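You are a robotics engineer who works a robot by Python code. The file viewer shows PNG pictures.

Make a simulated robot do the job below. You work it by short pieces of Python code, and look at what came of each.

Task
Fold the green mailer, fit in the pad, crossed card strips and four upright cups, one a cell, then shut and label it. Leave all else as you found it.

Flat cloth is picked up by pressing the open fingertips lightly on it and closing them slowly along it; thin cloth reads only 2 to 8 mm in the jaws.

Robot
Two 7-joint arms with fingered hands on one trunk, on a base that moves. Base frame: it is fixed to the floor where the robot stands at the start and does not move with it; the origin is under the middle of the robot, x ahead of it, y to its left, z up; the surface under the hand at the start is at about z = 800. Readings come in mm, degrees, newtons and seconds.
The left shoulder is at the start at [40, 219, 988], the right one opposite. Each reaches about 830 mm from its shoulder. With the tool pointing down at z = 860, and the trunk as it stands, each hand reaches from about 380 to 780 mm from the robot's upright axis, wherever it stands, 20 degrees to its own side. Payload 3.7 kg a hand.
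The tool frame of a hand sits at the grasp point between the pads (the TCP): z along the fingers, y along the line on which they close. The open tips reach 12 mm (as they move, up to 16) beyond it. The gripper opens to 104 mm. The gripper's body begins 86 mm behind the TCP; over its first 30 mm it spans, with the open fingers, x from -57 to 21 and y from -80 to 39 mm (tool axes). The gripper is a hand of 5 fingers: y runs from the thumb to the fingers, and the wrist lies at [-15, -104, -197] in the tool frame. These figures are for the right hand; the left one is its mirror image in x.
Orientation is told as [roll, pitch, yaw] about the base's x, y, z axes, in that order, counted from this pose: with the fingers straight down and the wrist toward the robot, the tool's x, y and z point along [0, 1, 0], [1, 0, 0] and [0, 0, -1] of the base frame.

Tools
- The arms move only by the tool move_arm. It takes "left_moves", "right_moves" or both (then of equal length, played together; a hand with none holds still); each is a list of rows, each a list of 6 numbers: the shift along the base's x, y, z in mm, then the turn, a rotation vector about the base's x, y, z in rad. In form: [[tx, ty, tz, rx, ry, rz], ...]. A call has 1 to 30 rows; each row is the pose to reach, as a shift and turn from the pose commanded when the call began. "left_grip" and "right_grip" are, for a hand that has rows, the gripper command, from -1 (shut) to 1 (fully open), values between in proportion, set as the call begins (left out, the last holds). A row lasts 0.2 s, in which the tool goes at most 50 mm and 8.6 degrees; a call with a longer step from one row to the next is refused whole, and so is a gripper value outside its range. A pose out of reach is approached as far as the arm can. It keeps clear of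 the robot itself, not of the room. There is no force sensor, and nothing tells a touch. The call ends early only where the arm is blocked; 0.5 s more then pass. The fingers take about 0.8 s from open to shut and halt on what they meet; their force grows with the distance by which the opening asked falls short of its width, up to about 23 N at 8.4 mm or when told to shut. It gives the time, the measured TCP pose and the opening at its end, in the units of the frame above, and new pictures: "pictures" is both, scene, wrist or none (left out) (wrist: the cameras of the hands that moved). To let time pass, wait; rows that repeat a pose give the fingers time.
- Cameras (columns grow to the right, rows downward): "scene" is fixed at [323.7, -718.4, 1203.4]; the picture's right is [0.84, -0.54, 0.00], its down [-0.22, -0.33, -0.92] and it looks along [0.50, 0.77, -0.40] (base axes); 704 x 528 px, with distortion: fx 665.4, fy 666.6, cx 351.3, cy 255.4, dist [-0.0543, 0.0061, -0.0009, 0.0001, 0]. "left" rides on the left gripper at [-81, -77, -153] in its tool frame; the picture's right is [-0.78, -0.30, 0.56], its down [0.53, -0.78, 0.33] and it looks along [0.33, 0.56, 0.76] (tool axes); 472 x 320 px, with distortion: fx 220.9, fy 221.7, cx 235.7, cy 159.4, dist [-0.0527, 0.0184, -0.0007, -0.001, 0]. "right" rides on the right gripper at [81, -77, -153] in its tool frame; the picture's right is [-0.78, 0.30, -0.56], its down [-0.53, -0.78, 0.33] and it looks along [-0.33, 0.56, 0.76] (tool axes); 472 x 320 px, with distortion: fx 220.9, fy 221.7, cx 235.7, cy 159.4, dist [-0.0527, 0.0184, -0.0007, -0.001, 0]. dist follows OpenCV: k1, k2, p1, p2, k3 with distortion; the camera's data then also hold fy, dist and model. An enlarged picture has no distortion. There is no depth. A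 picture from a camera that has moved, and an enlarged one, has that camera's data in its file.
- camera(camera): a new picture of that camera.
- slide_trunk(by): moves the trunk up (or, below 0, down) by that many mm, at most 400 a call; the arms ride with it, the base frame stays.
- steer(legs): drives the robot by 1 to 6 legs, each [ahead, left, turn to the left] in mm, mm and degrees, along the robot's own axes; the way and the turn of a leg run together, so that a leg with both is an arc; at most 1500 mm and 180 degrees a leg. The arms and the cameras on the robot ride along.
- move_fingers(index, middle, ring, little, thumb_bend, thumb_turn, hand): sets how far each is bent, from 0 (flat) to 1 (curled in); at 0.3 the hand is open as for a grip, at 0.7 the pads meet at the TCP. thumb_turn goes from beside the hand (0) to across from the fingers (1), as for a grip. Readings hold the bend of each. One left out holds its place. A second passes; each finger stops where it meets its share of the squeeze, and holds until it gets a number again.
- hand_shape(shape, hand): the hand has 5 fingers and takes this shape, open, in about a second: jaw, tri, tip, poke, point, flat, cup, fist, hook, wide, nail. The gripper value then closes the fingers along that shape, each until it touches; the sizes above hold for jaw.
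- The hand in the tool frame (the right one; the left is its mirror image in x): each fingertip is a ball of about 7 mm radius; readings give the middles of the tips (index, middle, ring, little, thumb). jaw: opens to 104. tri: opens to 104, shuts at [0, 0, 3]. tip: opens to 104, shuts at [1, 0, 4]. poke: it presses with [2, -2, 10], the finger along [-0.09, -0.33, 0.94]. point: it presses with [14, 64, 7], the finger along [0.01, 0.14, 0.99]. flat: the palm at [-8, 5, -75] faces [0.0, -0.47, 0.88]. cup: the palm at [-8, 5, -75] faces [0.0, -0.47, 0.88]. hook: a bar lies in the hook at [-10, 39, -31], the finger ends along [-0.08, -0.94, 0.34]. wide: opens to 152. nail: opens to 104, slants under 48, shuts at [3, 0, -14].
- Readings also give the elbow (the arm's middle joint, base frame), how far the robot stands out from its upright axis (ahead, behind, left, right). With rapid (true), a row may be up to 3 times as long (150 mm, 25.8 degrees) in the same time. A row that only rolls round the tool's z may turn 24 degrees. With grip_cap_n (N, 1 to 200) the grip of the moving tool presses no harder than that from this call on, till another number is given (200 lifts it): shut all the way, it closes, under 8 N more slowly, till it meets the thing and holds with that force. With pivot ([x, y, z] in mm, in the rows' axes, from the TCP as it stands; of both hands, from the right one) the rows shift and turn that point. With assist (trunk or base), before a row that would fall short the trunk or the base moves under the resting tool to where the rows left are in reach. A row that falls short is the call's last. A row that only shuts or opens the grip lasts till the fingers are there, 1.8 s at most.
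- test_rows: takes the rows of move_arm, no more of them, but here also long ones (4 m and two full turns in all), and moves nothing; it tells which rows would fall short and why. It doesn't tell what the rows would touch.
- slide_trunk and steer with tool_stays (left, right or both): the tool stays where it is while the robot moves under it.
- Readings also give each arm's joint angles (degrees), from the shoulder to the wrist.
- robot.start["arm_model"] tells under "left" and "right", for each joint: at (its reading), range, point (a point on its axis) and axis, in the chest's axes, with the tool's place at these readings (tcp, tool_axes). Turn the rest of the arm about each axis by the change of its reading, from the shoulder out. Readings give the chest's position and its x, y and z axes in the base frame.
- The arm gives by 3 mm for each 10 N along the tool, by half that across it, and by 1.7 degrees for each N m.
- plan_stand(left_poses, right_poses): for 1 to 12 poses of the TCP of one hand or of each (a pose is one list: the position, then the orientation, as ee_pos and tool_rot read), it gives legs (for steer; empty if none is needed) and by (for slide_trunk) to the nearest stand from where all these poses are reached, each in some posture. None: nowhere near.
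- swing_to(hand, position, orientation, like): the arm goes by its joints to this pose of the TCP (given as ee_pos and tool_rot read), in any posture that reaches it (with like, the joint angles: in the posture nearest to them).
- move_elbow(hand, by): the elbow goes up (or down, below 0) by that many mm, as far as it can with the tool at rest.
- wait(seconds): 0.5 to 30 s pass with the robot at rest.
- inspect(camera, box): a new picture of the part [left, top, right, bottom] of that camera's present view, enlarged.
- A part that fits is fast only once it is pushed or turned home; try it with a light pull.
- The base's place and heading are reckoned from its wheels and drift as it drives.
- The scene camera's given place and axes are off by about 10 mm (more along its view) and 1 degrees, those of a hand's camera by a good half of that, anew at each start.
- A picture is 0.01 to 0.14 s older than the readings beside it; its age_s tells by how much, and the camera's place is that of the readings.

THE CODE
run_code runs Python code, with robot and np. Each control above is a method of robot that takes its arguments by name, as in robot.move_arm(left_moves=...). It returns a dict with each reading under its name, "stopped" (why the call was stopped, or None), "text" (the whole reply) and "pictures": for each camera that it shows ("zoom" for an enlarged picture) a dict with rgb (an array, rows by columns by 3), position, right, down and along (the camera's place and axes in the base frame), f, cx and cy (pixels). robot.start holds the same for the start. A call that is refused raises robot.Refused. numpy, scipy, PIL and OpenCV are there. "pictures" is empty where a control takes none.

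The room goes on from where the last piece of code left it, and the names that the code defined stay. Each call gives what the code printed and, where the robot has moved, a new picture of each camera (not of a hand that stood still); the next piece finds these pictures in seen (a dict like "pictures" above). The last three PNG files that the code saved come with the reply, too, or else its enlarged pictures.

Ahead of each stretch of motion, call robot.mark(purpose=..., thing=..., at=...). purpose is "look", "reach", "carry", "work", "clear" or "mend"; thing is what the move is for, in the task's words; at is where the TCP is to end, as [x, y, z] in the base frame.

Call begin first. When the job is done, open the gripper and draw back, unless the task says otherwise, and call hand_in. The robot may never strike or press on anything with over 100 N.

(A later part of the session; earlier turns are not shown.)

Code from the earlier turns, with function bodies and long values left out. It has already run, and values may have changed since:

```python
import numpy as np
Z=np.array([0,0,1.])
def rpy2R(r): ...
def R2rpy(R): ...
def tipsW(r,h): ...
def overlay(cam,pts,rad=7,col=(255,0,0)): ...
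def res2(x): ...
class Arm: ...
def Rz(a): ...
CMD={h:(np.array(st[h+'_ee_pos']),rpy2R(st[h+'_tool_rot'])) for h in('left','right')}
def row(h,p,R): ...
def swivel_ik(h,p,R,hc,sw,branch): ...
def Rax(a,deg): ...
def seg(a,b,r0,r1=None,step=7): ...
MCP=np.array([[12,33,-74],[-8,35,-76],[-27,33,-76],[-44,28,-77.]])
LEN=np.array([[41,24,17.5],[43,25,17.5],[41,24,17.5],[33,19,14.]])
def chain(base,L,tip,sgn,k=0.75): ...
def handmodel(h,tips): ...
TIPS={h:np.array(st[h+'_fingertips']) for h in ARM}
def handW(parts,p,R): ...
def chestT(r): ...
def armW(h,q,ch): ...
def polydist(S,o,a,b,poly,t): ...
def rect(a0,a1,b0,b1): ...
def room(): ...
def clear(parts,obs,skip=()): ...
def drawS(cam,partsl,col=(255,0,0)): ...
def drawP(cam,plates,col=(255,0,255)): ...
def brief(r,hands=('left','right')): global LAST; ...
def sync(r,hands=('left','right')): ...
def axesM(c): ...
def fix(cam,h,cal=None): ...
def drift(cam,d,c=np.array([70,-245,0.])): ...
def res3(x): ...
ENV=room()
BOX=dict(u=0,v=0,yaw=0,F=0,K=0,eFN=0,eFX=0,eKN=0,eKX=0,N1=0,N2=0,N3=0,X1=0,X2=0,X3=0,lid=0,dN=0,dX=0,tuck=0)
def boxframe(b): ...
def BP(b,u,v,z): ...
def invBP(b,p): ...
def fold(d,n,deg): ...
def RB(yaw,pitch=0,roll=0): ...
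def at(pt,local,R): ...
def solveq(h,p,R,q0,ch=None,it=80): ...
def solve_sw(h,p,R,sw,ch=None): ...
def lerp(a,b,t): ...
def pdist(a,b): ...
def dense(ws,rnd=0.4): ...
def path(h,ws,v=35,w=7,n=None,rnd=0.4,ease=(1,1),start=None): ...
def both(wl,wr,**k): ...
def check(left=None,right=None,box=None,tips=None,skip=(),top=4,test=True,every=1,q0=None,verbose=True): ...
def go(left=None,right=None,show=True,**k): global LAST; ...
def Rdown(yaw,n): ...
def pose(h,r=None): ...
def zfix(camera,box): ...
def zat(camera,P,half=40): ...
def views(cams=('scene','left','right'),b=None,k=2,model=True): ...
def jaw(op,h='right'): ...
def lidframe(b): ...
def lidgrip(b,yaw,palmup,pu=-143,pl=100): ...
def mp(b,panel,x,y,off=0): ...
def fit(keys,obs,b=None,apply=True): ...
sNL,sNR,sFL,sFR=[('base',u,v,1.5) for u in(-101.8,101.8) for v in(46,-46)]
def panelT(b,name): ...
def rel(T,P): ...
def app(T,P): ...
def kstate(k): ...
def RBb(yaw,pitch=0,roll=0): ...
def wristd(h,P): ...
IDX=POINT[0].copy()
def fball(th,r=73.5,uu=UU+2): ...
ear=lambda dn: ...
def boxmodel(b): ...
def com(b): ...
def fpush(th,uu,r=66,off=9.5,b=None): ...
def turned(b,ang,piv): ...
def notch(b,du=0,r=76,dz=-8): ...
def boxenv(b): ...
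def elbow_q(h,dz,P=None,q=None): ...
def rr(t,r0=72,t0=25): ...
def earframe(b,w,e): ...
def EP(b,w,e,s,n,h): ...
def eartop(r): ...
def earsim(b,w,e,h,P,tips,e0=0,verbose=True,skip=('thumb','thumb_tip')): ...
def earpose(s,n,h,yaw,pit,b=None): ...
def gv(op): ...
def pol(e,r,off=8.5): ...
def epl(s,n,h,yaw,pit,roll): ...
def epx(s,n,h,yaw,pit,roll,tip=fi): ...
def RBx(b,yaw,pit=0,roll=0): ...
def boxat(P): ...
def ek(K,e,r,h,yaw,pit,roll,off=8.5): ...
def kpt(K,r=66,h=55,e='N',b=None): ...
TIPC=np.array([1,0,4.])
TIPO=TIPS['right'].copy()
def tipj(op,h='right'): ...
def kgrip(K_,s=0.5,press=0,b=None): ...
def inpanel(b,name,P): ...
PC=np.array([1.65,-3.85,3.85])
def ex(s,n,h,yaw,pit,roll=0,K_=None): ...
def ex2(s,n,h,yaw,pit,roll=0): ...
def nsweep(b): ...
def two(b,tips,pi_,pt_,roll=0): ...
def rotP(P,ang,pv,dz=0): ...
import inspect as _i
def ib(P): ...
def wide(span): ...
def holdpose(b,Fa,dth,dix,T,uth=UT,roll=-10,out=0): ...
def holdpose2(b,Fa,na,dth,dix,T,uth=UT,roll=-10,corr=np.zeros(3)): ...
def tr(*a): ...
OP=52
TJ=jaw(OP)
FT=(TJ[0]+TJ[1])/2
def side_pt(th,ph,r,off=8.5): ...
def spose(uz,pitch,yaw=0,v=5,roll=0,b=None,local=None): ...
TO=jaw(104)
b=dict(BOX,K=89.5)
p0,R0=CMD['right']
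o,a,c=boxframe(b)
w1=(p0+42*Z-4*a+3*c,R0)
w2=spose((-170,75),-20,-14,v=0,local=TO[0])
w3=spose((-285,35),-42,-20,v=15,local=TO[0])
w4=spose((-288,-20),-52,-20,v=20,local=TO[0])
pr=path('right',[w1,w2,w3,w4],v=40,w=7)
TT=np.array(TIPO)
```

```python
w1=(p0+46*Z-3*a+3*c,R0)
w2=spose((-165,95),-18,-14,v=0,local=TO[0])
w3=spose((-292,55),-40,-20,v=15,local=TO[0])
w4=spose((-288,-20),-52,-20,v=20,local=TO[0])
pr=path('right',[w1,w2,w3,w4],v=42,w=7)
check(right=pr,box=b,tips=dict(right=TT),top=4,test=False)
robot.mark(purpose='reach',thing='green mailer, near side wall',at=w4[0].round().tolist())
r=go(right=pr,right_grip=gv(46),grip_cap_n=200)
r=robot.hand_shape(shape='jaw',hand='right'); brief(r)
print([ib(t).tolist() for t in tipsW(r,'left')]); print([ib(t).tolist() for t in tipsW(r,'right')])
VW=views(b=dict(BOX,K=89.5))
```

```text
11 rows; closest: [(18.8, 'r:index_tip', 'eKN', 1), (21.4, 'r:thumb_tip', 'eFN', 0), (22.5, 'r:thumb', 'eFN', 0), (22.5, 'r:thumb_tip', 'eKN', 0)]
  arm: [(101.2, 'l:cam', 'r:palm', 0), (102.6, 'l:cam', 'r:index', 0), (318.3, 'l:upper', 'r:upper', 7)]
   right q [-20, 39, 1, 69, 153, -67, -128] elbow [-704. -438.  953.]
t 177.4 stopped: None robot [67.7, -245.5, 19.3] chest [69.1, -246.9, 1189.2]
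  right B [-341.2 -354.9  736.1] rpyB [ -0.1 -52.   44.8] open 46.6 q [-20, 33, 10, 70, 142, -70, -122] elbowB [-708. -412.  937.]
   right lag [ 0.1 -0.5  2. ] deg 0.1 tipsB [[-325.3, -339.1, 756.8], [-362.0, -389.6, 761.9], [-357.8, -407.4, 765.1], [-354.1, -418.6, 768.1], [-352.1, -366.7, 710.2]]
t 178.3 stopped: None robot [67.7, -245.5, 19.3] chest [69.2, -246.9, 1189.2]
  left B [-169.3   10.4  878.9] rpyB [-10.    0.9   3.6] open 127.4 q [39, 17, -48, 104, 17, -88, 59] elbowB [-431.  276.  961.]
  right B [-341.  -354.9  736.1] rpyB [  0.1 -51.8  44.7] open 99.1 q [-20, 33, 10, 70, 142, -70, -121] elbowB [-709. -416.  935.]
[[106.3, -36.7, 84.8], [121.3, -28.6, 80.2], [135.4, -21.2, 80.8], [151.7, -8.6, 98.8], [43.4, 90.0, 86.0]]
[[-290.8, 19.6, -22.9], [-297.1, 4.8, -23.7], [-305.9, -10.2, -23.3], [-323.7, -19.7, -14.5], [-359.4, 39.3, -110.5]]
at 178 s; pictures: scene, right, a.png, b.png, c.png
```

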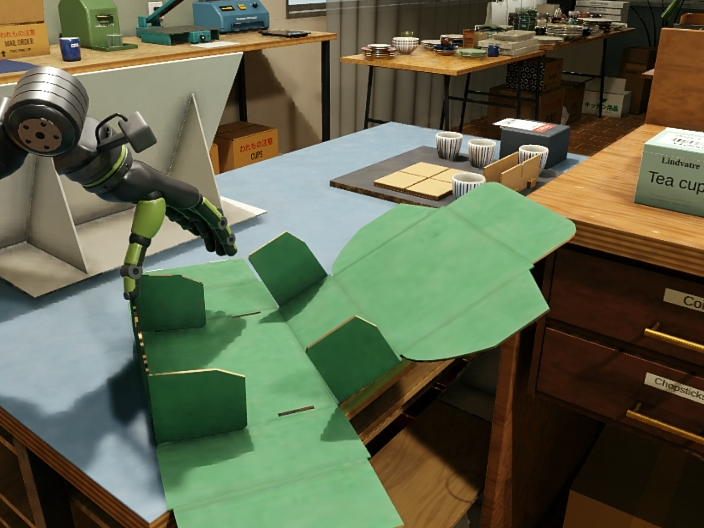

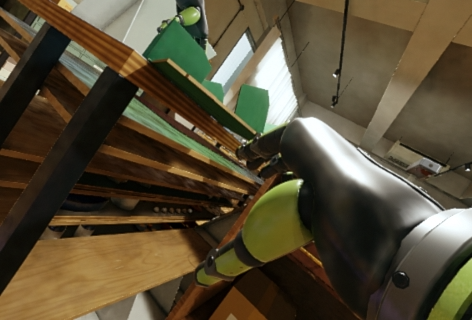

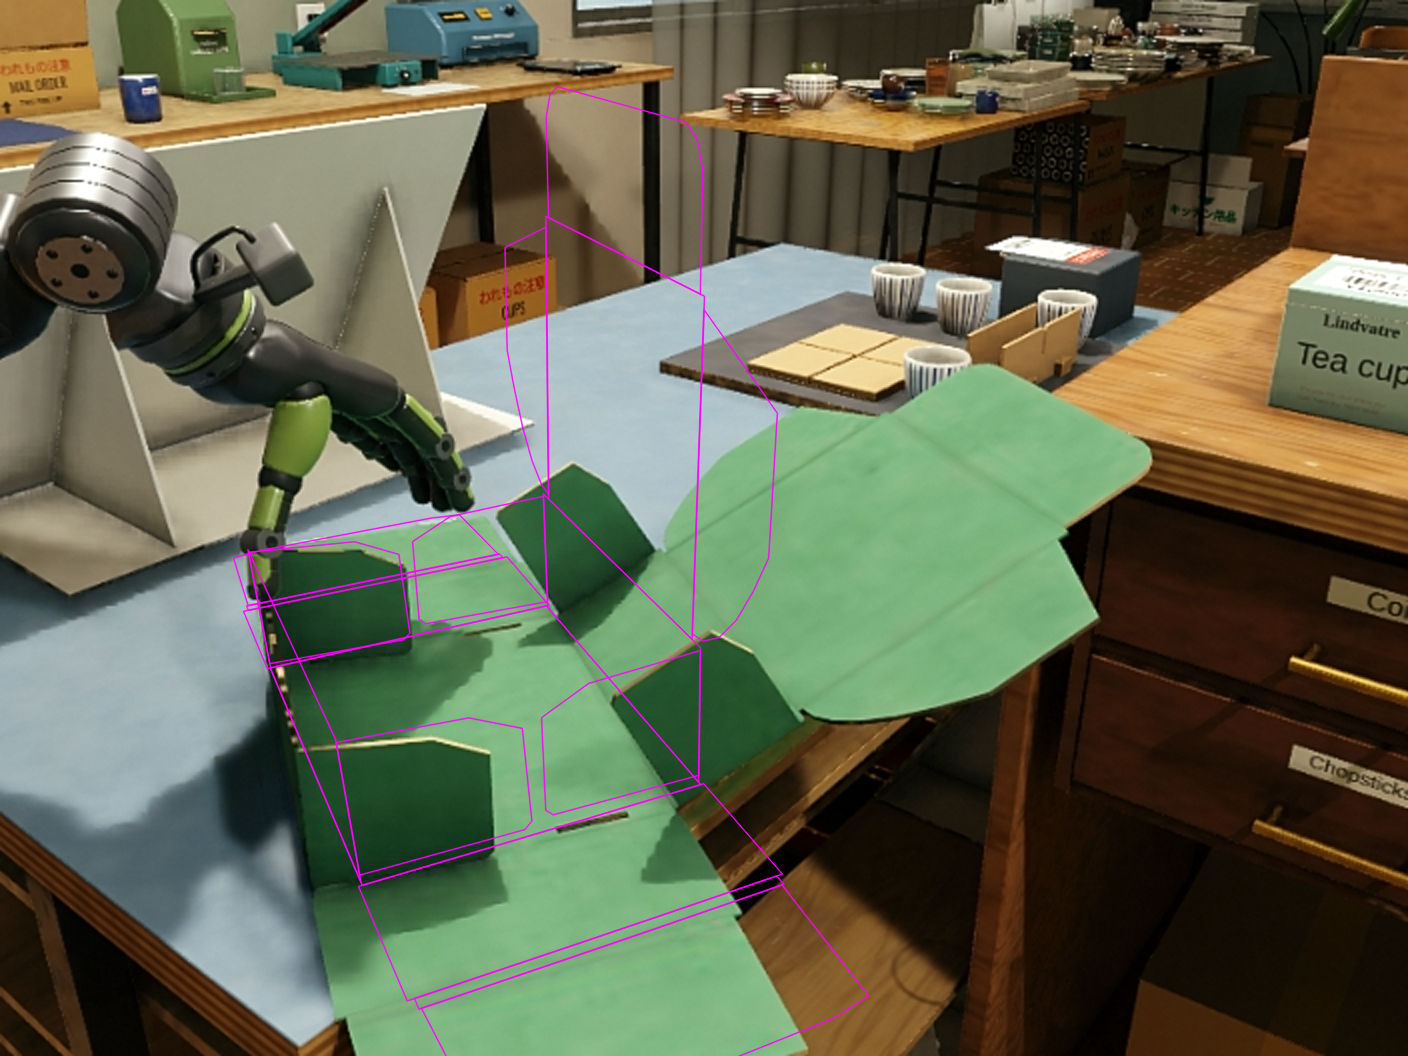

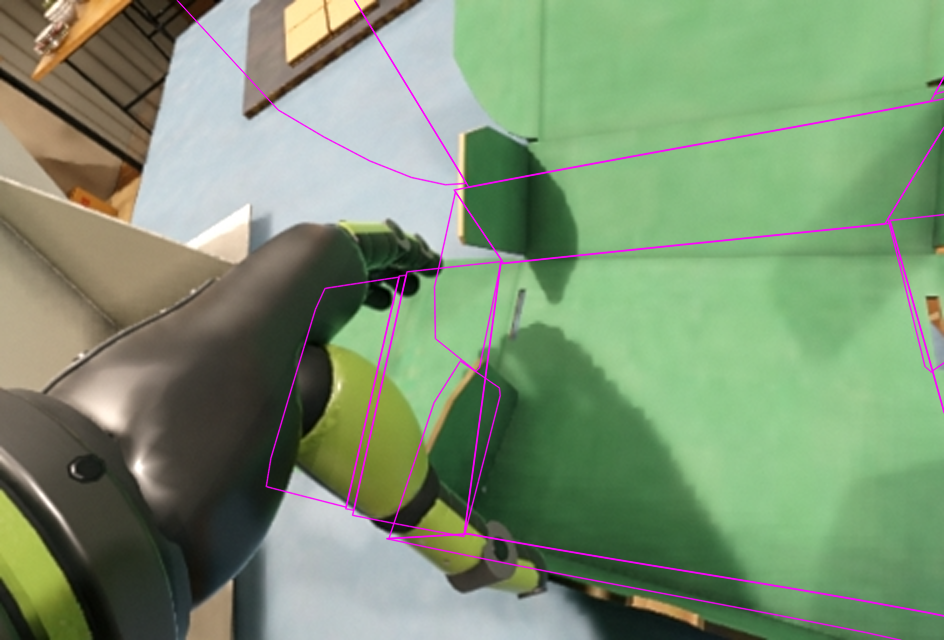

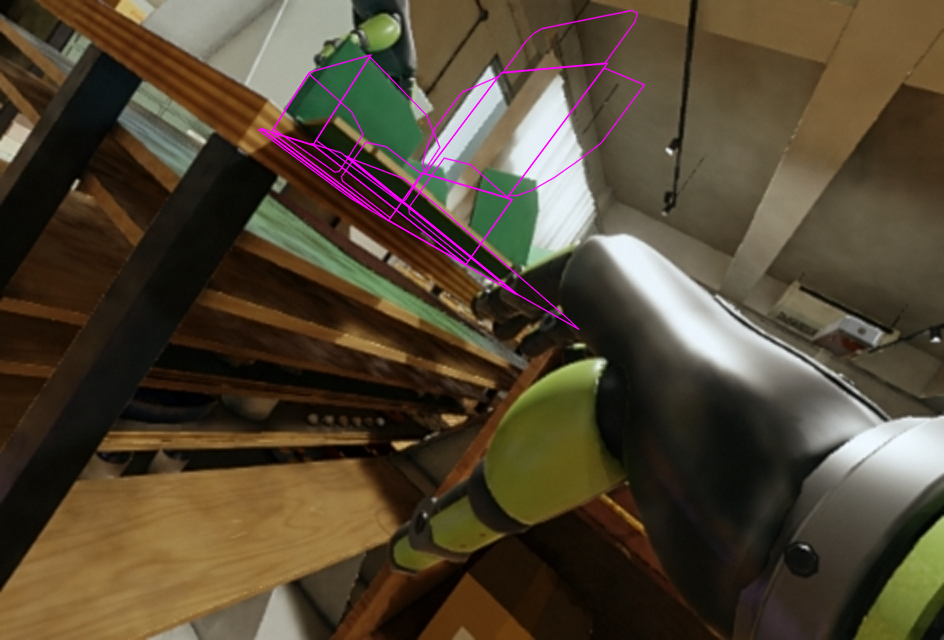

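```python
S,L,Rr=VW['scene'],VW['left'],VW['right']
obs=[(S,2,(592,822),sNR),(S,2,(493,629),sFR),(S,2,(300,751),('F',-105,78,0)),(S,2,(489,752),('eFN',81.7,60.3,0)),(S,2,(430,738),('eFN',58,72.7,0)),
(S,2,(711,633),('eKN',81.7,60.3,0)),(S,2,(803,715),('K',-105,78,0)),(S,2,(573,463),('eKX',81.7,60.3,0)),(S,2,(656,551),('K',105,78,0)),(S,2,(405,567),('eFX',81.7,60.3,0)),
(S,2,(1063,538),('lid',-96,170,0)),(S,2,(741,914),('N1',78.7,-88,0)),(S,2,(334,1021),('N1',78.7,88,0)),
(L,2,(519,313),sFR),(L,2,(461,134),('eKX',81.7,60.3,0)),(L,2,(485,358),('eFX',81.7,60.3,0)),(Rr,2,(368,56),('eFN',58,72.7,0))]
b0=dict(BOX,yaw=57.5,K=25)
b=fit(['u','v','yaw','F','K','eFN','eFX','eKN','eKX','lid'],obs[:-1],b0,apply=False)
b=fit(['u','v','yaw','F','K','eFN','eFX','eKN','eKX','lid','tilt','tilt2','N1'],obs[:-1],dict(b,tilt=0.1,tilt2=0.1),apply=False)
VW=views(b=b)
print([np.round(invBP(b,t),1).tolist() for t in tipsW(LAST,'left')])
```

```text
{'u': -190.0, 'v': -72.9, 'yaw': 59.1, 'F': 91.6, 'K': 27.4, 'eFN': 87.3, 'eFX': 100.9, 'eKN': 84.4, 'eKX': 86.8, 'lid': -3.0} res mm [0.2 0.6 2.3 0.2 1.8 0.1 2.3 0.8 2.  0.8 2.8 0.4 0.5 1.8 0.9 2.1]
{'u': -190.1, 'v': -72.9, 'yaw': 59.1, 'F': 91.7, 'K': 27.3, 'eFN': 87.5, 'eFX': 100.8, 'eKN': 84.3, 'eKX': 86.9, 'lid': -3.0, 'tilt': -0.1, 'tilt2': -0.0, 'N1': -0.3} res mm [0.2 0.4 2.2 0.2 1.8 0.  2.2 0.8 2.2 0.8 2.9 0.1 0.3 1.8 0.7 2.1]
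[[117.7, -36.6, 84.8], [131.8, -27.0, 80.2], [145.2, -18.3, 80.8], [160.2, -4.2, 98.8], [42.7, 83.3, 86.0]]
at 178 s; pictures: a.png, b.png, c.png
```

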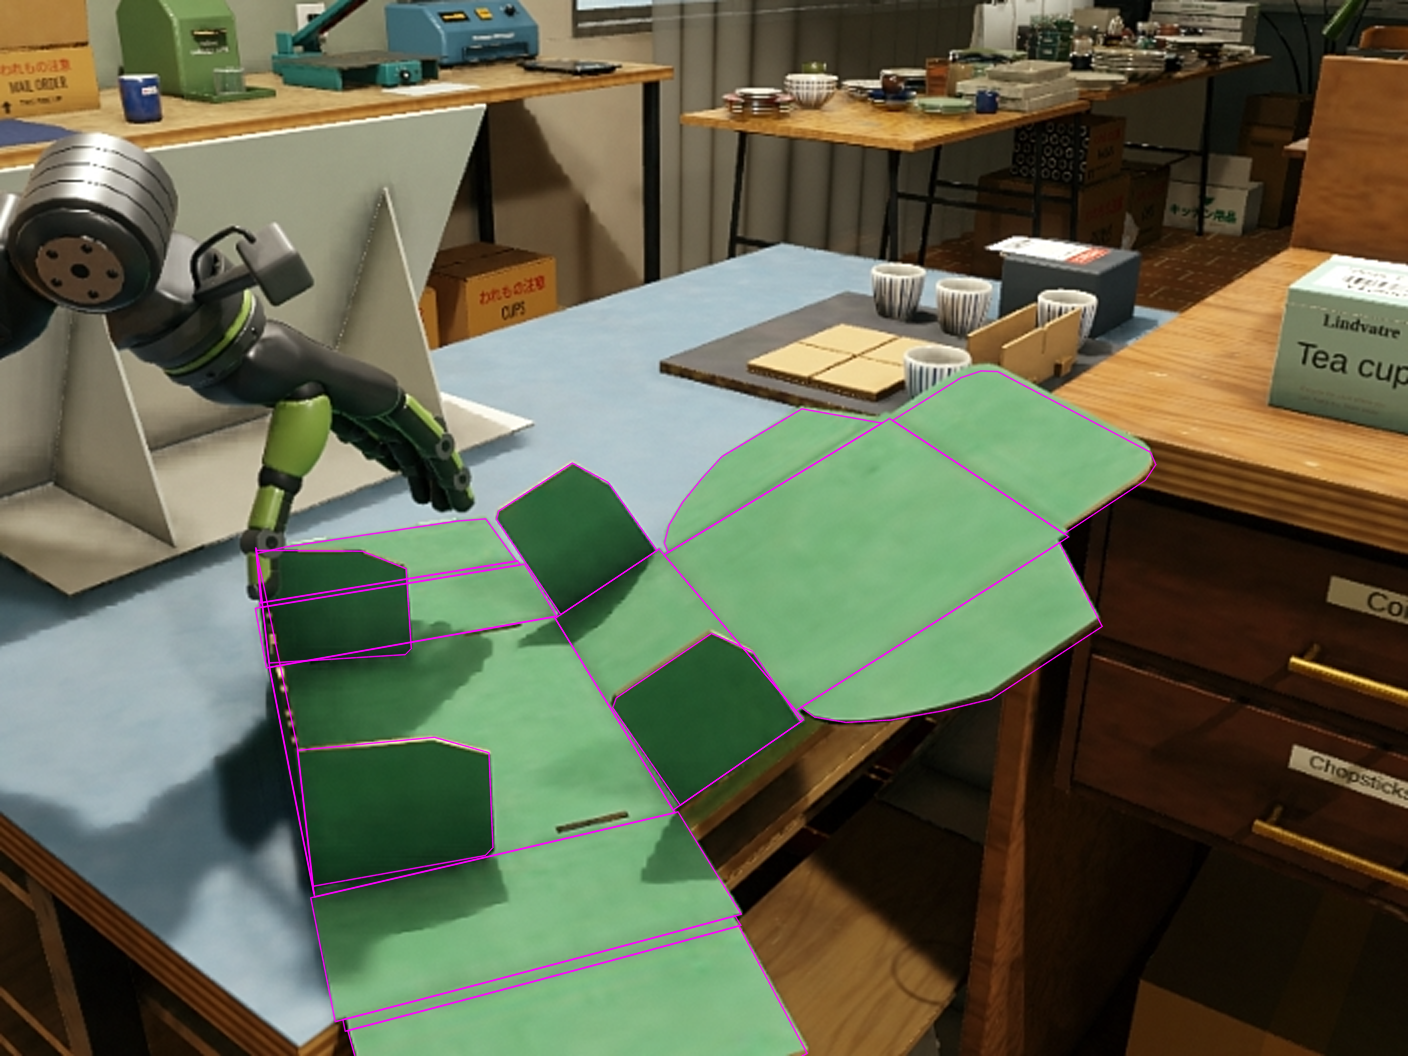

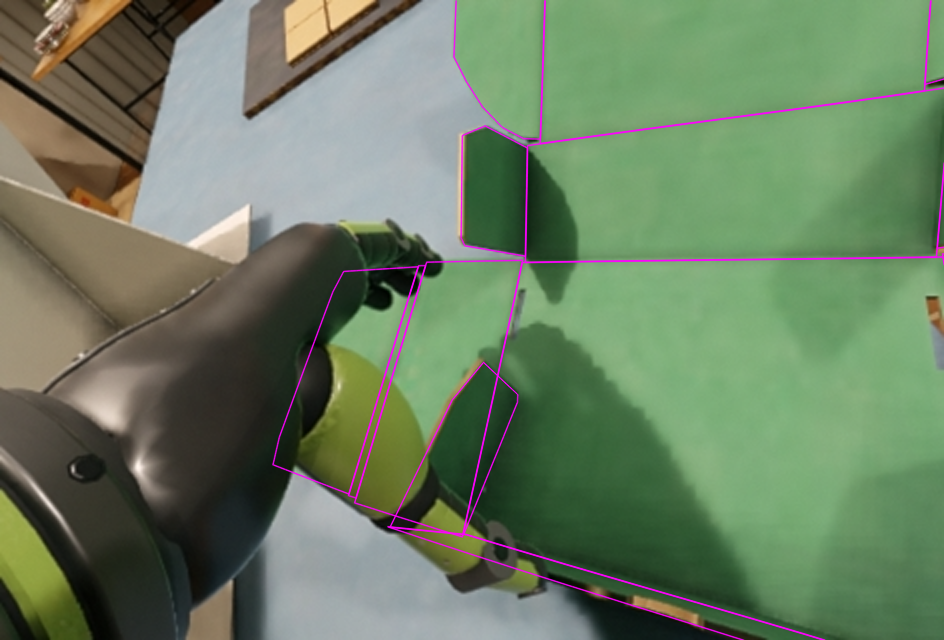

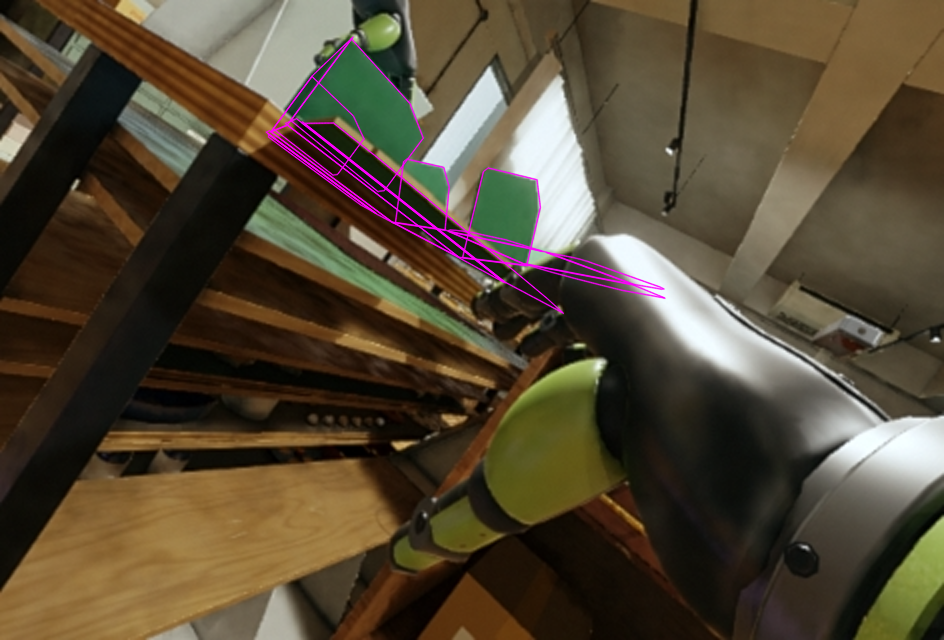

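```python
BOX.update({k:b[k] for k in ('u','v','yaw','F','K','eFN','eFX','eKN','eKX','lid')}); BOX['tilt']=BOX['tilt2']=0
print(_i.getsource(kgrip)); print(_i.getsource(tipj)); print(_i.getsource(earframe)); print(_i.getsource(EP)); print(TIPC, PC)
import linecache
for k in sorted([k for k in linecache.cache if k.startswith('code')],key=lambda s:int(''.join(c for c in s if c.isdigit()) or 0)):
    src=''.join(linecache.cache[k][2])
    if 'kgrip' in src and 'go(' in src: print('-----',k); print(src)
```

```text
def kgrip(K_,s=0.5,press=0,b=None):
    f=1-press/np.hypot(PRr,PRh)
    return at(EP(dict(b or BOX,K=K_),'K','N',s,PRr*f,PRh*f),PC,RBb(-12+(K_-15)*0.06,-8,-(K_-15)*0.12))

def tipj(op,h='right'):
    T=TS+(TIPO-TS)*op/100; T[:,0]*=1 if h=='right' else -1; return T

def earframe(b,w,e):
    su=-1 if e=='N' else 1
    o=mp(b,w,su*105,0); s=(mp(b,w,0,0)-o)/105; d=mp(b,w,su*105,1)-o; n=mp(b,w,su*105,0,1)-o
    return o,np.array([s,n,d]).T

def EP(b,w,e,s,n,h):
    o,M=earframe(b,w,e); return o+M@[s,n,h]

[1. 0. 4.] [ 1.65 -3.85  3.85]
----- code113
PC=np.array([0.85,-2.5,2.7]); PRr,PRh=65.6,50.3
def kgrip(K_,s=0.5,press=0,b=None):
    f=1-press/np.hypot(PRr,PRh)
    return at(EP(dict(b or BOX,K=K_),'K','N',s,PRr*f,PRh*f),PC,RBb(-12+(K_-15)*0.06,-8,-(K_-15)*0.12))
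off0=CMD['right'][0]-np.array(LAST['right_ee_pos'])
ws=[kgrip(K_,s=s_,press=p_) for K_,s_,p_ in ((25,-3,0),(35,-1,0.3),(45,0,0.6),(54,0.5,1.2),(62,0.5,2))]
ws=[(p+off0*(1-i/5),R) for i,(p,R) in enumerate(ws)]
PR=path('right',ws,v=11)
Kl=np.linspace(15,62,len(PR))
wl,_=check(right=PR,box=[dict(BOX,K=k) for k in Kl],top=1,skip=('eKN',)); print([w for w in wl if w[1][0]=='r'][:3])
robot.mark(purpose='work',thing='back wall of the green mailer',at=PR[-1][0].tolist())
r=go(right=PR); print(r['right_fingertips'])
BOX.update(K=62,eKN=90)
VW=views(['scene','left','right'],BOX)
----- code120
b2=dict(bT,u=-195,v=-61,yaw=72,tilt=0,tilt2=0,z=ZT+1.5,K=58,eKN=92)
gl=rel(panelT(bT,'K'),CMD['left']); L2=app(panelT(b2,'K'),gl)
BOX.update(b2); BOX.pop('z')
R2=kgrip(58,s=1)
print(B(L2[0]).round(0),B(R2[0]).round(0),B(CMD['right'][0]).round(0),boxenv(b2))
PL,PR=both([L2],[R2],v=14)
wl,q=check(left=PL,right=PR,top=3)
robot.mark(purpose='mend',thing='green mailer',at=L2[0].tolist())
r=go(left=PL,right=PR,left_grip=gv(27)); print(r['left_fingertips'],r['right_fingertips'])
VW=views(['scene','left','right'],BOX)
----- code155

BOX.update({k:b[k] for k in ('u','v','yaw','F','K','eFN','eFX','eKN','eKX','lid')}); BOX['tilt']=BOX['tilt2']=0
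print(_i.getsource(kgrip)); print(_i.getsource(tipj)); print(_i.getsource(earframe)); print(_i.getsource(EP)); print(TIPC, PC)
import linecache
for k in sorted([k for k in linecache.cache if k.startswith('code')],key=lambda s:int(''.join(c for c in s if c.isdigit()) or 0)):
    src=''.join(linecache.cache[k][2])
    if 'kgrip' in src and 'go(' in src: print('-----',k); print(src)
at 178 s; pictures: none, as the robot has not moved
```

```python
b=dict(BOX); o,a,c=boxframe(b)
TL=np.array([[-5.5,69.8,-3.2],[11.2,70.9,-3.1],[26.8,71.2,-6.5],[43.7,67.8,-27.7],[-0.6,-71.3,-5.3]])
TG=TL.copy(); TG[0]=(TL[0]+TL[1])/2
print('thumb cmd',ib(CMD['left'][0]+CMD['left'][1]@TL[4]),'meas',ib(tipsW(LAST,'left')[4]),TIPS['left'].tolist())
def lhold(b,thumb,gz,gu=108.0,roll=-3):
    "thumb tip (commanded, box coords); groove at u=gu, height gz"
    pt=BP(b,*thumb); sp=np.linalg.norm(TG[0]-TG[4])
    dv=np.sqrt(sp**2-(gu-thumb[0])**2-(gz-thumb[2])**2)
    return two(b,TG,BP(b,gu,thumb[1]-dv,gz),pt,roll)[0]
tc=ib(CMD['left'][0]+CMD['left'][1]@TL[4]); TH_C=np.array([tc[0],tc[1]+5.0,tc[2]-2])
L1=lhold(b,TH_C,98,gu=112)
print([ib(L1[0]+L1[1]@t).tolist() for t in TL])
PRr,PRh=65.6,50.3
def kg(K_,press=0,up=0,s=None,b=None):
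    b=dict(b or BOX,K=K_); f=1-press/np.hypot(PRr,PRh)
    P=mp(b,'eKN',PRr*f,PRh*f)+up*Z
    return at(P,PC,RB(b['yaw']-10+(K_-15)*0.05,-8,-(K_-15)*0.12))
G=kg(b['K']); G0=kg(b['K'],up=48)
w1=spose((-310,45),-40,-18,v=5,local=TO[0]); w2=spose((-200,125),-18,-12,v=-60,local=TO[0])
pr=path('right',[w1,w2,G0,G],v=42,w=7)
pl=path('left',[L1],n=4); pl+= [pl[-1]]*(len(pr)-4)
check(left=pl,right=pr,box=dict(b,F=88),tips=dict(right=tipj(40),left=TL),top=8,skip=(('thumb_tip','F'),('thumb','F')))
print(ib(G[0]),wristd('right',G))
Ks=np.linspace(27,91,8)
check(left=[L1]*8,right=[kg(k) for k in Ks],box=[dict(b,K=k,F=88) for k in Ks],tips=dict(right=tipj(3),left=TL),top=8,skip=(('thumb_tip','F'),('thumb','F'),'eKN'),test=False,q0=dict(right=[33,49,-47,111,54,-51,-10]))
```

```text
thumb cmd [43.  83.8 78.9] meas [42.7 83.3 86. ] [[-6.4, 70.7, -4.7], [11.2, 70.9, -3.1], [26.8, 71.2, -6.5], [43.7, 67.8, -27.7], [-0.3, -70.6, -4.7]]
[[104.4, -36.5, 98.4], [119.6, -29.8, 97.6], [133.5, -22.2, 100.2], [146.2, -7.8, 119.6], [43.0, 88.8, 76.9]]
12 rows; closest: [(12.6, 'r:thumb_tip', 'eKN', 10), (12.8, 'r:middle', 'eKN', 11), (14.1, 'l:index_tip', 'eKX', 0), (15.7, 'r:thumb', 'eKN', 10), (16.3, 'l:index', 'eKX', 0), (22.1, 'r:index_tip', 'eKN', 11), (24.8, 'r:index', 'eKN', 11), (25.6, 'l:middle_tip', 'eKX', 1)]
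  arm: [(127.8, 'l:cam', 'r:cam', 10), (149.0, 'l:cam', 'r:palm', 9), (157.3, 'l:cam', 'r:index', 8)]
   left q [39, 18, -55, 108, 7, -85, 57] elbow [-436.  283.  960.]
   right q [-64, 139, 28, 100, 162, -3, -62] elbow [-412. -440. 1282.]
  IK short [('right', 10, 3, 1), ('right', 11, 9, 3)]
   ['every row is in reach']
[-108.5 -103.1   87. ] 432.65931209263954
8 rows; closest: [(1.2, 'l:index_tip', 'eKX', 4), (6.5, 'l:index', 'eKX', 4), (7.8, 'l:middle_tip', 'eKX', 4), (10.8, 'l:middle', 'eKX', 4), (19.4, 'r:palm', 'dN', 7), (19.5, 'r:palm', 'lid', 7), (19.5, 'r:thumb', 'eFN', 7), (19.6, 'r:index', 'eFN', 7)]
  arm: [(101.1, 'l:cam', 'r:palm', 6), (102.9, 'l:cam', 'r:index', 6), (105.7, 'l:cam', 'r:cam', 5)]
   left q [39, 19, -55, 108, 7, -85, 57] elbow [-435.  283.  960.]
   right q [31, 52, -48, 116, 51, -50, -5] elbow [-524. -481. 1019.]
at 178 s; pictures: scene
```

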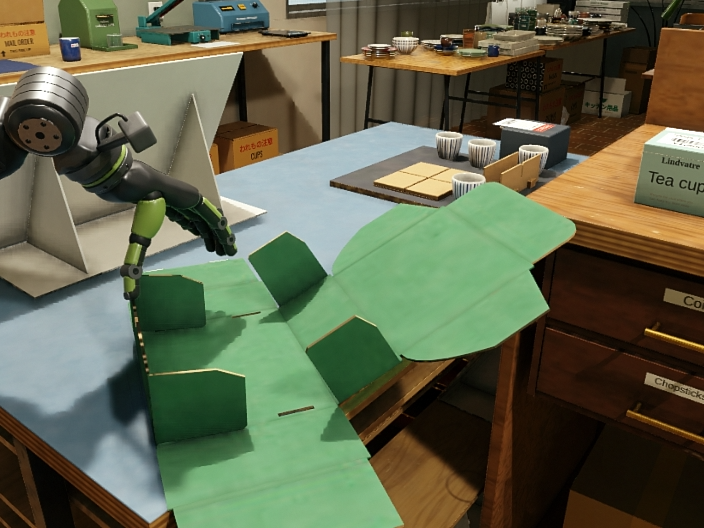

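```python
L1=lhold(b,TH_C,108,gu=114)
w1=spose((-312,45),-38,-18,v=10,local=TO[0]); w2=spose((-205,105),-12,-14,v=-25,local=TO[0])
G0=kg(b['K'],up=40)
pr=path('right',[w1,w2,G0,G],v=42,w=7)
pl=path('left',[L1],n=4); pl+= [pl[-1]]*(len(pr)-4)
check(left=pl,right=pr,box=dict(b,F=88),tips=dict(right=tipj(40),left=TL),top=8,skip=(('thumb_tip','F'),('thumb','F')))
q=np.array(LAST['right_joint angles'])
for P in pr:
    q,ep,er=solveq('right',*P,q,chestT(LAST)); print(q.round().astype(int).tolist(),ib(P[0]),wristd('right',P).round())
check(left=[L1]*8,right=[kg(k) for k in Ks],box=[dict(b,K=k,F=88) for k in Ks],tips=dict(right=tipj(3),left=TL),top=3,skip=(('thumb_tip','F'),('thumb','F'),'eKN'),test=False,q0=dict(right=[33,49,-47,111,54,-51,-10]))
```

```text
12 rows; closest: [(12.5, 'r:thumb_tip', 'eKN', 10), (12.8, 'r:middle', 'eKN', 11), (15.3, 'l:index_tip', 'eKX', 0), (15.8, 'r:thumb', 'eKN', 10), (17.6, 'r:index_tip', 'eKN', 9), (17.8, 'l:index', 'eKX', 0), (23.0, 'r:index', 'eKN', 9), (27.2, 'r:middle_tip', 'eKN', 11)]
  arm: [(127.7, 'l:cam', 'r:cam', 10), (151.0, 'l:cam', 'r:palm', 8), (152.7, 'l:cam', 'r:index', 8)]
   left q [38, 19, -56, 110, 1, -85, 60] elbow [-441.  286.  956.]
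   right q [-64, 139, 28, 100, 162, -3, -62] elbow [-412. -440. 1282.]
  IK short [('right', 10, 3, 1), ('right', 11, 9, 3)]
   ['every row is in reach']
[-26, 35, 12, 78, 141, -64, -118] [-328.4   -7.1  -47.5] 499.0
[-38, 40, 18, 93, 140, -54, -111] [-346.1    8.   -13.2] 448.0
[-47, 46, 22, 105, 137, -43, -101] [-343.8   11.9   17. ] 402.0
[-52, 57, 23, 114, 132, -31, -89] [-324.5    6.1   41.6] 366.0
[-60, 73, 28, 120, 127, -20, -73] [-298.9   -3.5   64.1] 341.0
[-64, 86, 34, 122, 105, -17, -40] [-267.1  -17.1   85.4] 330.0
[-64, 98, 36, 120, 96, -17, -22] [-232.2  -34.5  100.1] 338.0
[-64, 109, 37, 116, 97, -15, -16] [-196.4  -54.   109.2] 357.0
[-64, 119, 37, 110, 107, -12, -19] [-160.5  -74.   116.3] 382.0
[-64, 130, 35, 103, 129, -10, -35] [-124.3  -94.3  119.8] 411.0
[-64, 137, 30, 100, 162, -6, -63] [-108.5 -103.1  101.6] 429.0
[-64, 139, 28, 100, 162, -3, -62] [-108.5 -103.1   87. ] 433.0
8 rows; closest: [(10.8, 'l:index_tip', 'eKX', 4), (16.3, 'l:index', 'eKX', 4), (16.6, 'l:middle_tip', 'eKX', 4)]
  arm: [(100.8, 'l:cam', 'r:cam', 5), (102.3, 'l:cam', 'r:palm', 7), (104.3, 'l:cam', 'r:index', 7)]
   left q [38, 19, -57, 110, 1, -85, 60] elbow [-441.  287.  957.]
   right q [31, 52, -48, 116, 51, -50, -5] elbow [-524. -481. 1019.]
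at 178 s; pictures: scene
```

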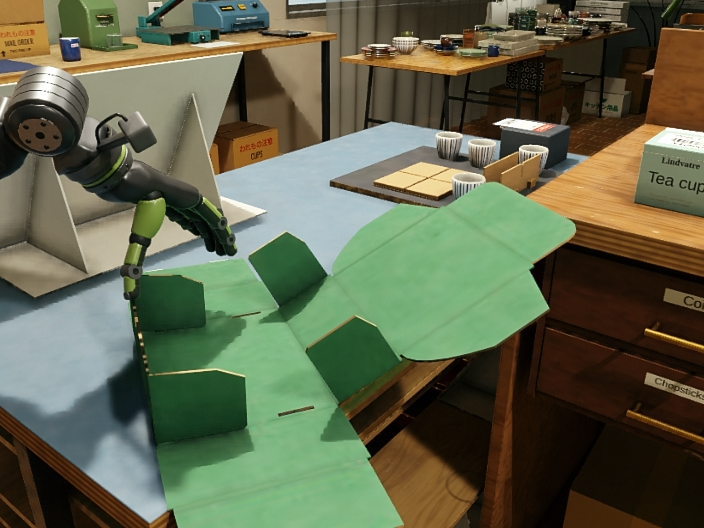

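```python
print(ib(tipsW(LAST,'right')[0]))
def qs(h,pr,q=None):
    q=np.array(LAST[h+'_joint angles'] if q is None else q)
    for P in pr:
        q,ep,er=solveq(h,*P,q,chestT(LAST)); print(q.round().astype(int).tolist(),ib(P[0]),wristd(h,P).round(),round(ep))
w1=spose((-283,40),-42,-10,v=-15,local=TO[0]); w2=spose((-170,85),-16,-8,v=-50,local=TO[0])
pr=path('right',[w1,w2,G0,G],v=42,w=7)
qs('right',pr)
check(left=pl[:len(pr)],right=pr,box=dict(b,F=88),tips=dict(right=tipj(40),left=TL),top=8,skip=(('thumb_tip','F'),('thumb','F')),test=False)
t=robot.test_rows(right_moves=[row('right',*x) for x in pr]); print(t['text'], t.keys())
```

```text
[-283.   -19.2  -22.9]
[-23, 36, 11, 76, 141, -66, -117] [-322.1  -14.2  -45. ] 504.0 0
[-29, 43, 13, 89, 139, -58, -108] [-323.5  -14.6   -8.1] 465.0 0
[-31, 51, 11, 98, 135, -49, -98] [-306.5  -20.7   16.2] 432.0 0
[-28, 60, 6, 104, 129, -39, -86] [-282.1  -29.2   34.8] 406.0 0
[-17, 71, -8, 109, 123, -30, -71] [-255.3  -38.6   52.6] 387.0 0
[7, 73, -27, 111, 104, -32, -46] [-223.3  -51.1   71.7] 380.0 0
[23, 67, -35, 110, 90, -41, -30] [-190.4  -65.3   88.9] 384.0 0
[32, 60, -38, 107, 82, -50, -23] [-157.2  -80.6  104.4] 396.0 0
[41, 53, -41, 102, 76, -57, -19] [-123.   -96.4  116.9] 415.0 0
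[42, 49, -43, 98, 74, -57, -19] [-108.5 -103.1  100.9] 429.0 0
[41, 49, -43, 98, 73, -55, -20] [-108.5 -103.1   87. ] 433.0 0
11 rows; closest: [(12.6, 'r:thumb_tip', 'eKN', 9), (12.8, 'r:middle', 'eKN', 10), (13.0, 'r:index_tip', 'eKN', 7), (15.0, 'r:index', 'eKN', 7), (15.3, 'l:index_tip', 'eKX', 0), (15.7, 'r:thumb', 'eKN', 9), (17.8, 'l:index', 'eKX', 0), (22.0, 'r:index_tip', 'N3', 2)]
  arm: [(127.7, 'l:cam', 'r:cam', 9), (153.6, 'l:cam', 'r:palm', 8), (159.2, 'l:cam', 'r:index', 7)]
   left q [38, 19, -56, 110, 1, -85, 60] elbow [-441.  286.  956.]
   right q [41, 49, -43, 98, 73, -55, -20] elbow [-488. -470. 1033.]
every row is in reach
right fingertips at the last pose, as now bent (base frame): [[641.0, -211.0, 889.0], [656.0, -218.0, 889.0], [671.0, -225.0, 893.0], [683.0, -235.0, 909.0], [606.0, -317.0, 876.0]] dict_keys(['stopped', 'text', 'every row is in reach', 'right fingertips at the last pose, as now bent (base frame)', 'pictures'])
at 178 s; pictures: scene
```

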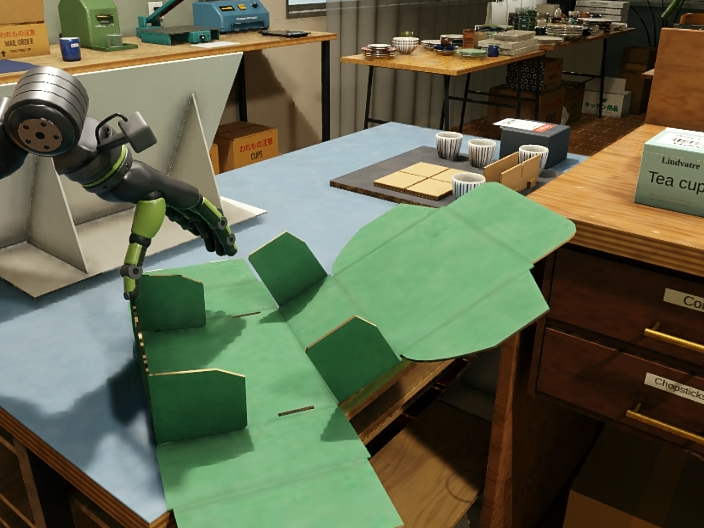

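```python
G0=kg(b['K'],up=47); w2=spose((-172,92),-16,-8,v=-50,local=TO[0])
pr=path('right',[w1,w2,G0,G],v=42,w=7)
pl=path('left',[L1],n=5); pl+= [pl[-1]]*(len(pr)-5)
qs('right',pr[-1:],q=[41,49,-43,98,73,-55,-20])
robot.mark(purpose='mend',thing='green mailer, back wall',at=G[0].round().tolist())
r=robot.hand_shape(shape='tip',hand='right'); brief(r,['right'])
r=go(left=pl,right=pr,right_grip=gv(40))
print([ib(t).tolist() for t in tipsW(r,'left')]); print([ib(t).tolist() for t in tipsW(r,'right')])
VW=views(b=dict(BOX,F=88))
```

```text
[41, 49, -43, 98, 73, -55, -20] [-108.5 -103.1   87. ] 433.0 0
t 179.2 stopped: None robot [67.7, -245.5, 19.3] chest [69.2, -247.0, 1189.2]
  right B [-341.1 -355.1  736.2] rpyB [  0.1 -51.8  44.7] open 93.3 q [-20, 33, 10, 70, 142, -70, -121] elbowB [-709. -416.  935.]
t 182.8 stopped: None robot [67.7, -245.5, 19.3] chest [70.3, -245.8, 1191.3]
  left B [-174.5    7.2  895. ] rpyB [ -3.2 -12.6  -1.1] open 127.3 q [38, 19, -56, 111, 3, -87, 59] elbowB [-438.  286.  958.]
  right B [-155.3 -221.1  885.6] rpyB [-1.3 -7.8 49.8] open 40.0 q [38, 47, -38, 97, 72, -58, -22] elbowB [-489. -464. 1021.]
   left lag [-0.8 -0.9  7.8] deg 1.1 tipsB [[-106.7, -0.2, 915.4], [-105.6, 17.2, 912.9], [-105.6, 33.0, 915.4], [-112.9, 51.2, 934.4], [-244.6, 7.9, 884.1]]
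   right lag [ 2.  -2.1 -0.1] deg 0.3 tipsB [[-138.3, -200.4, 885.3], [-156.5, -233.9, 932.4], [-146.8, -247.1, 940.2], [-138.7, -256.1, 945.4], [-173.3, -242.0, 879.1]]
[[105.2, -34.2, 116.7], [120.7, -26.2, 114.2], [134.3, -18.1, 116.7], [146.1, -2.5, 135.7], [41.4, 88.3, 85.4]]
[[-82.8, -109.8, 86.6], [-120.9, -111.5, 133.7], [-127.2, -126.6, 141.5], [-130.9, -138.1, 146.7], [-136.4, -101.2, 80.4]]
at 183 s; pictures: scene, right, left, a.png, b.png, c.png
```

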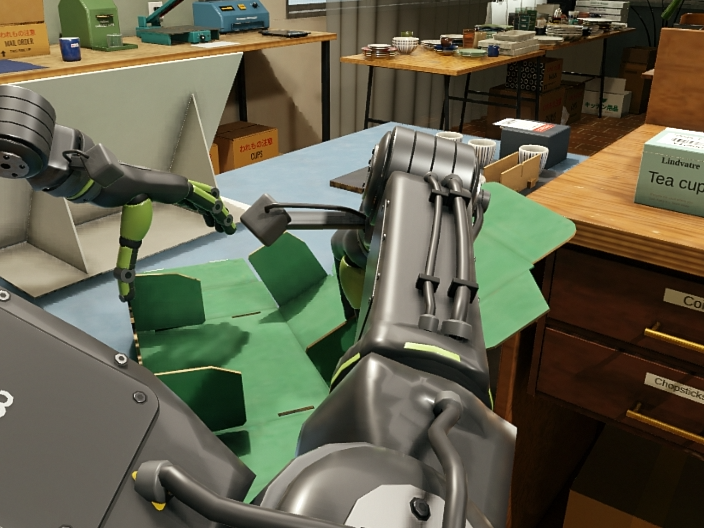

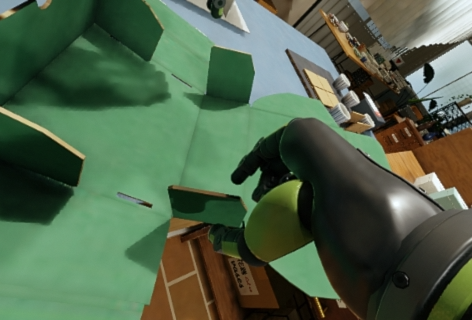

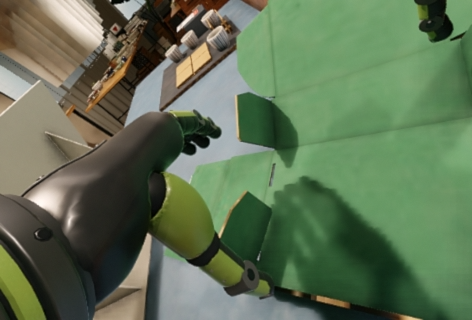

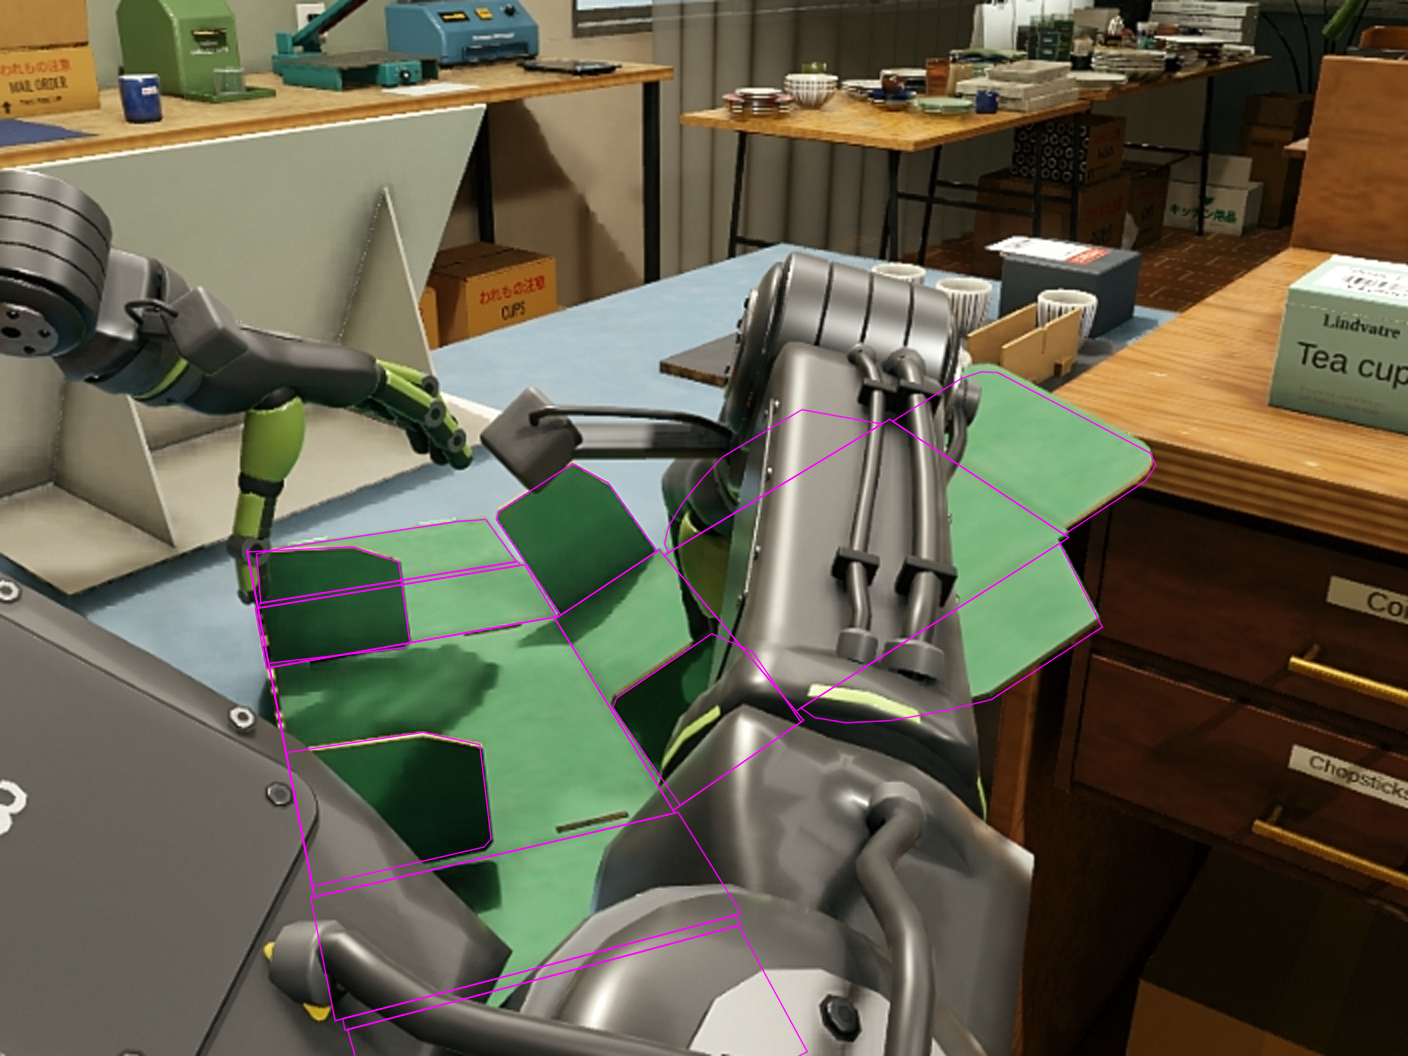

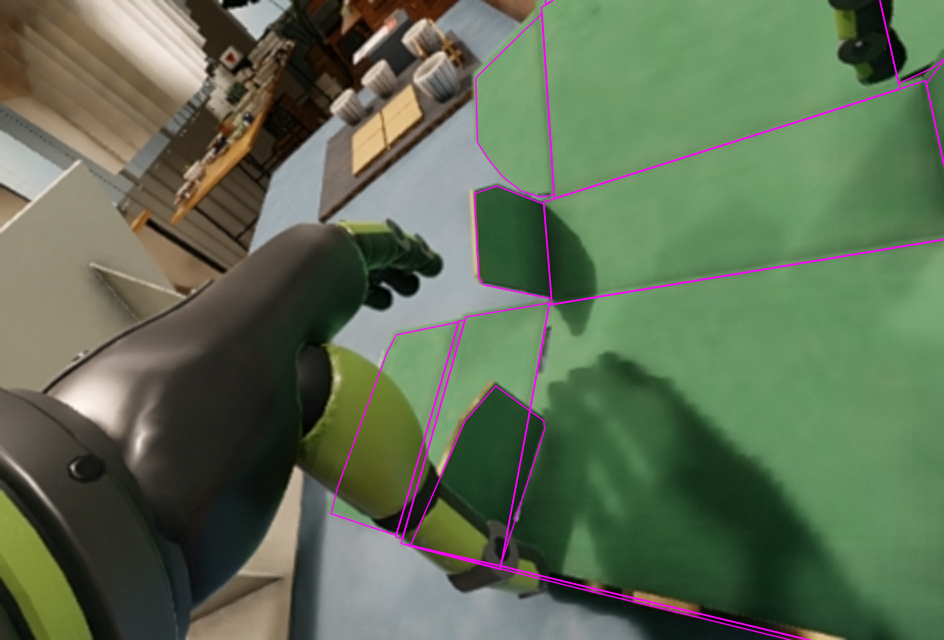

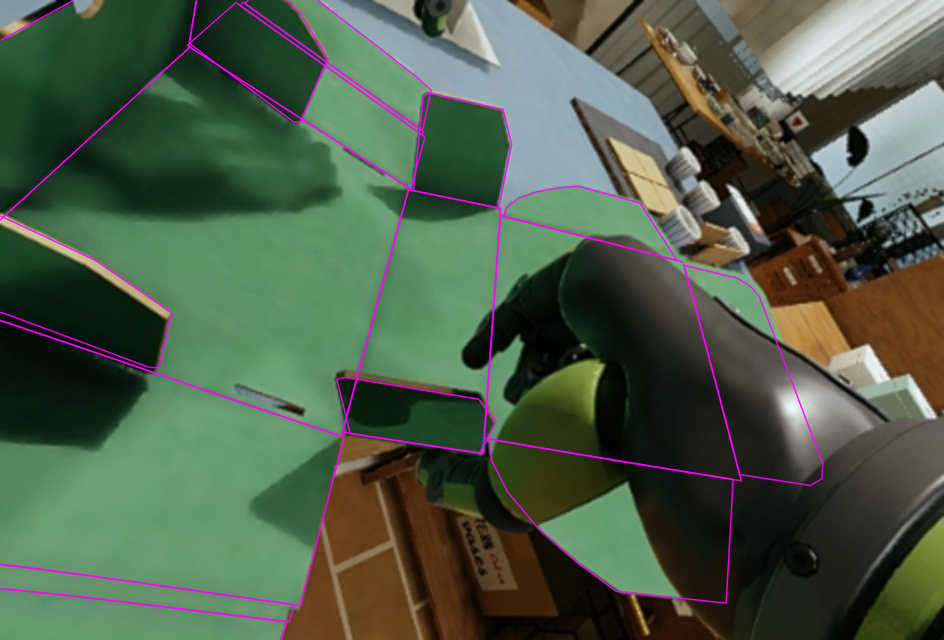

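```python
BOX['F']=88
P=(CMD['right'][0]+2.5*c-1.0*a,CMD['right'][1])
robot.mark(purpose='reach',thing='green mailer, back wall ear',at=P[0].round().tolist())
r=go(right=[P,P,P],right_grip=-1)
tw=tipsW(r,'right'); m=(tw[0]+tw[4])/2
oo,M=earframe(BOX,'K','N'); print('ear coords (s,r,h)',np.linalg.solve(M,m-oo).round(1), r['right_fingertips'])
```

```text
t 183.9 stopped: None robot [67.7, -245.5, 19.3] chest [70.3, -245.8, 1191.3]
  right B [-157.7 -221.3  886. ] rpyB [-1.3 -7.8 49.8] open 16.3 q [37, 47, -38, 98, 72, -58, -21] elbowB [-493. -463. 1024.]
   right lag [ 2.3 -2.7  0.3] deg 0.3 tipsB [[-149.2, -209.8, 883.4], [-158.9, -234.1, 932.8], [-149.2, -247.3, 940.6], [-141.1, -256.4, 945.8], [-168.0, -234.0, 880.8]]
ear coords (s,r,h) [-6.7 64.9 52.9] [[1.0, 13.8, 4.5], [-8.5, -4.1, -47.6], [-24.6, -6.8, -55.5], [-36.7, -7.8, -60.6], [-0.3, -16.9, 2.9]]
at 184 s; pictures: scene, right
```

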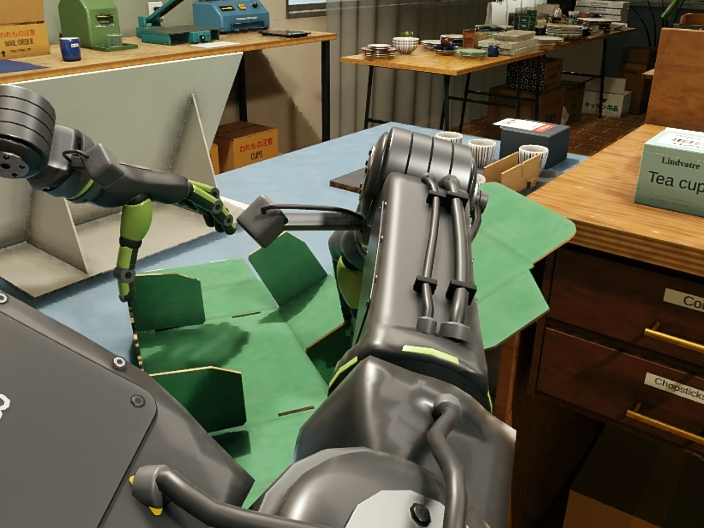

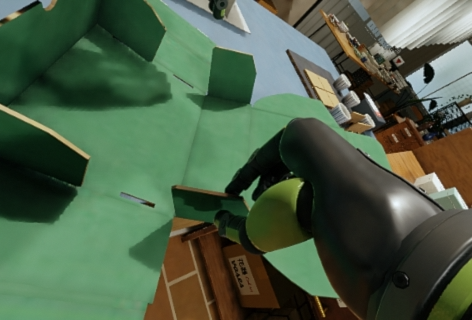

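```python
r=robot.wait(seconds=0.9); brief(r,['right'])
tw=tipsW(r,'right'); m=(tw[0]+tw[4])/2
print('ear coords (s,r,h)',np.linalg.solve(M,m-oo).round(1), r['right_fingertips'])
VW=views(['right'])
```

```text
t 185.2 stopped: None robot [67.7, -245.5, 19.3] chest [70.3, -245.8, 1191.3]
  right B [-157.6 -221.1  885.7] rpyB [-1.3 -7.9 49.8] open 0.0 q [37, 47, -38, 98, 72, -58, -21] elbowB [-493. -463. 1024.]
ear coords (s,r,h) [-7.9 65.2 52.1] [[2.1, 2.4, 3.9], [-9.4, -4.4, -53.3], [-24.4, -7.6, -61.2], [-36.6, -8.5, -65.5], [-0.3, -8.6, 2.7]]
at 185 s; pictures: scene, right, a.png
```

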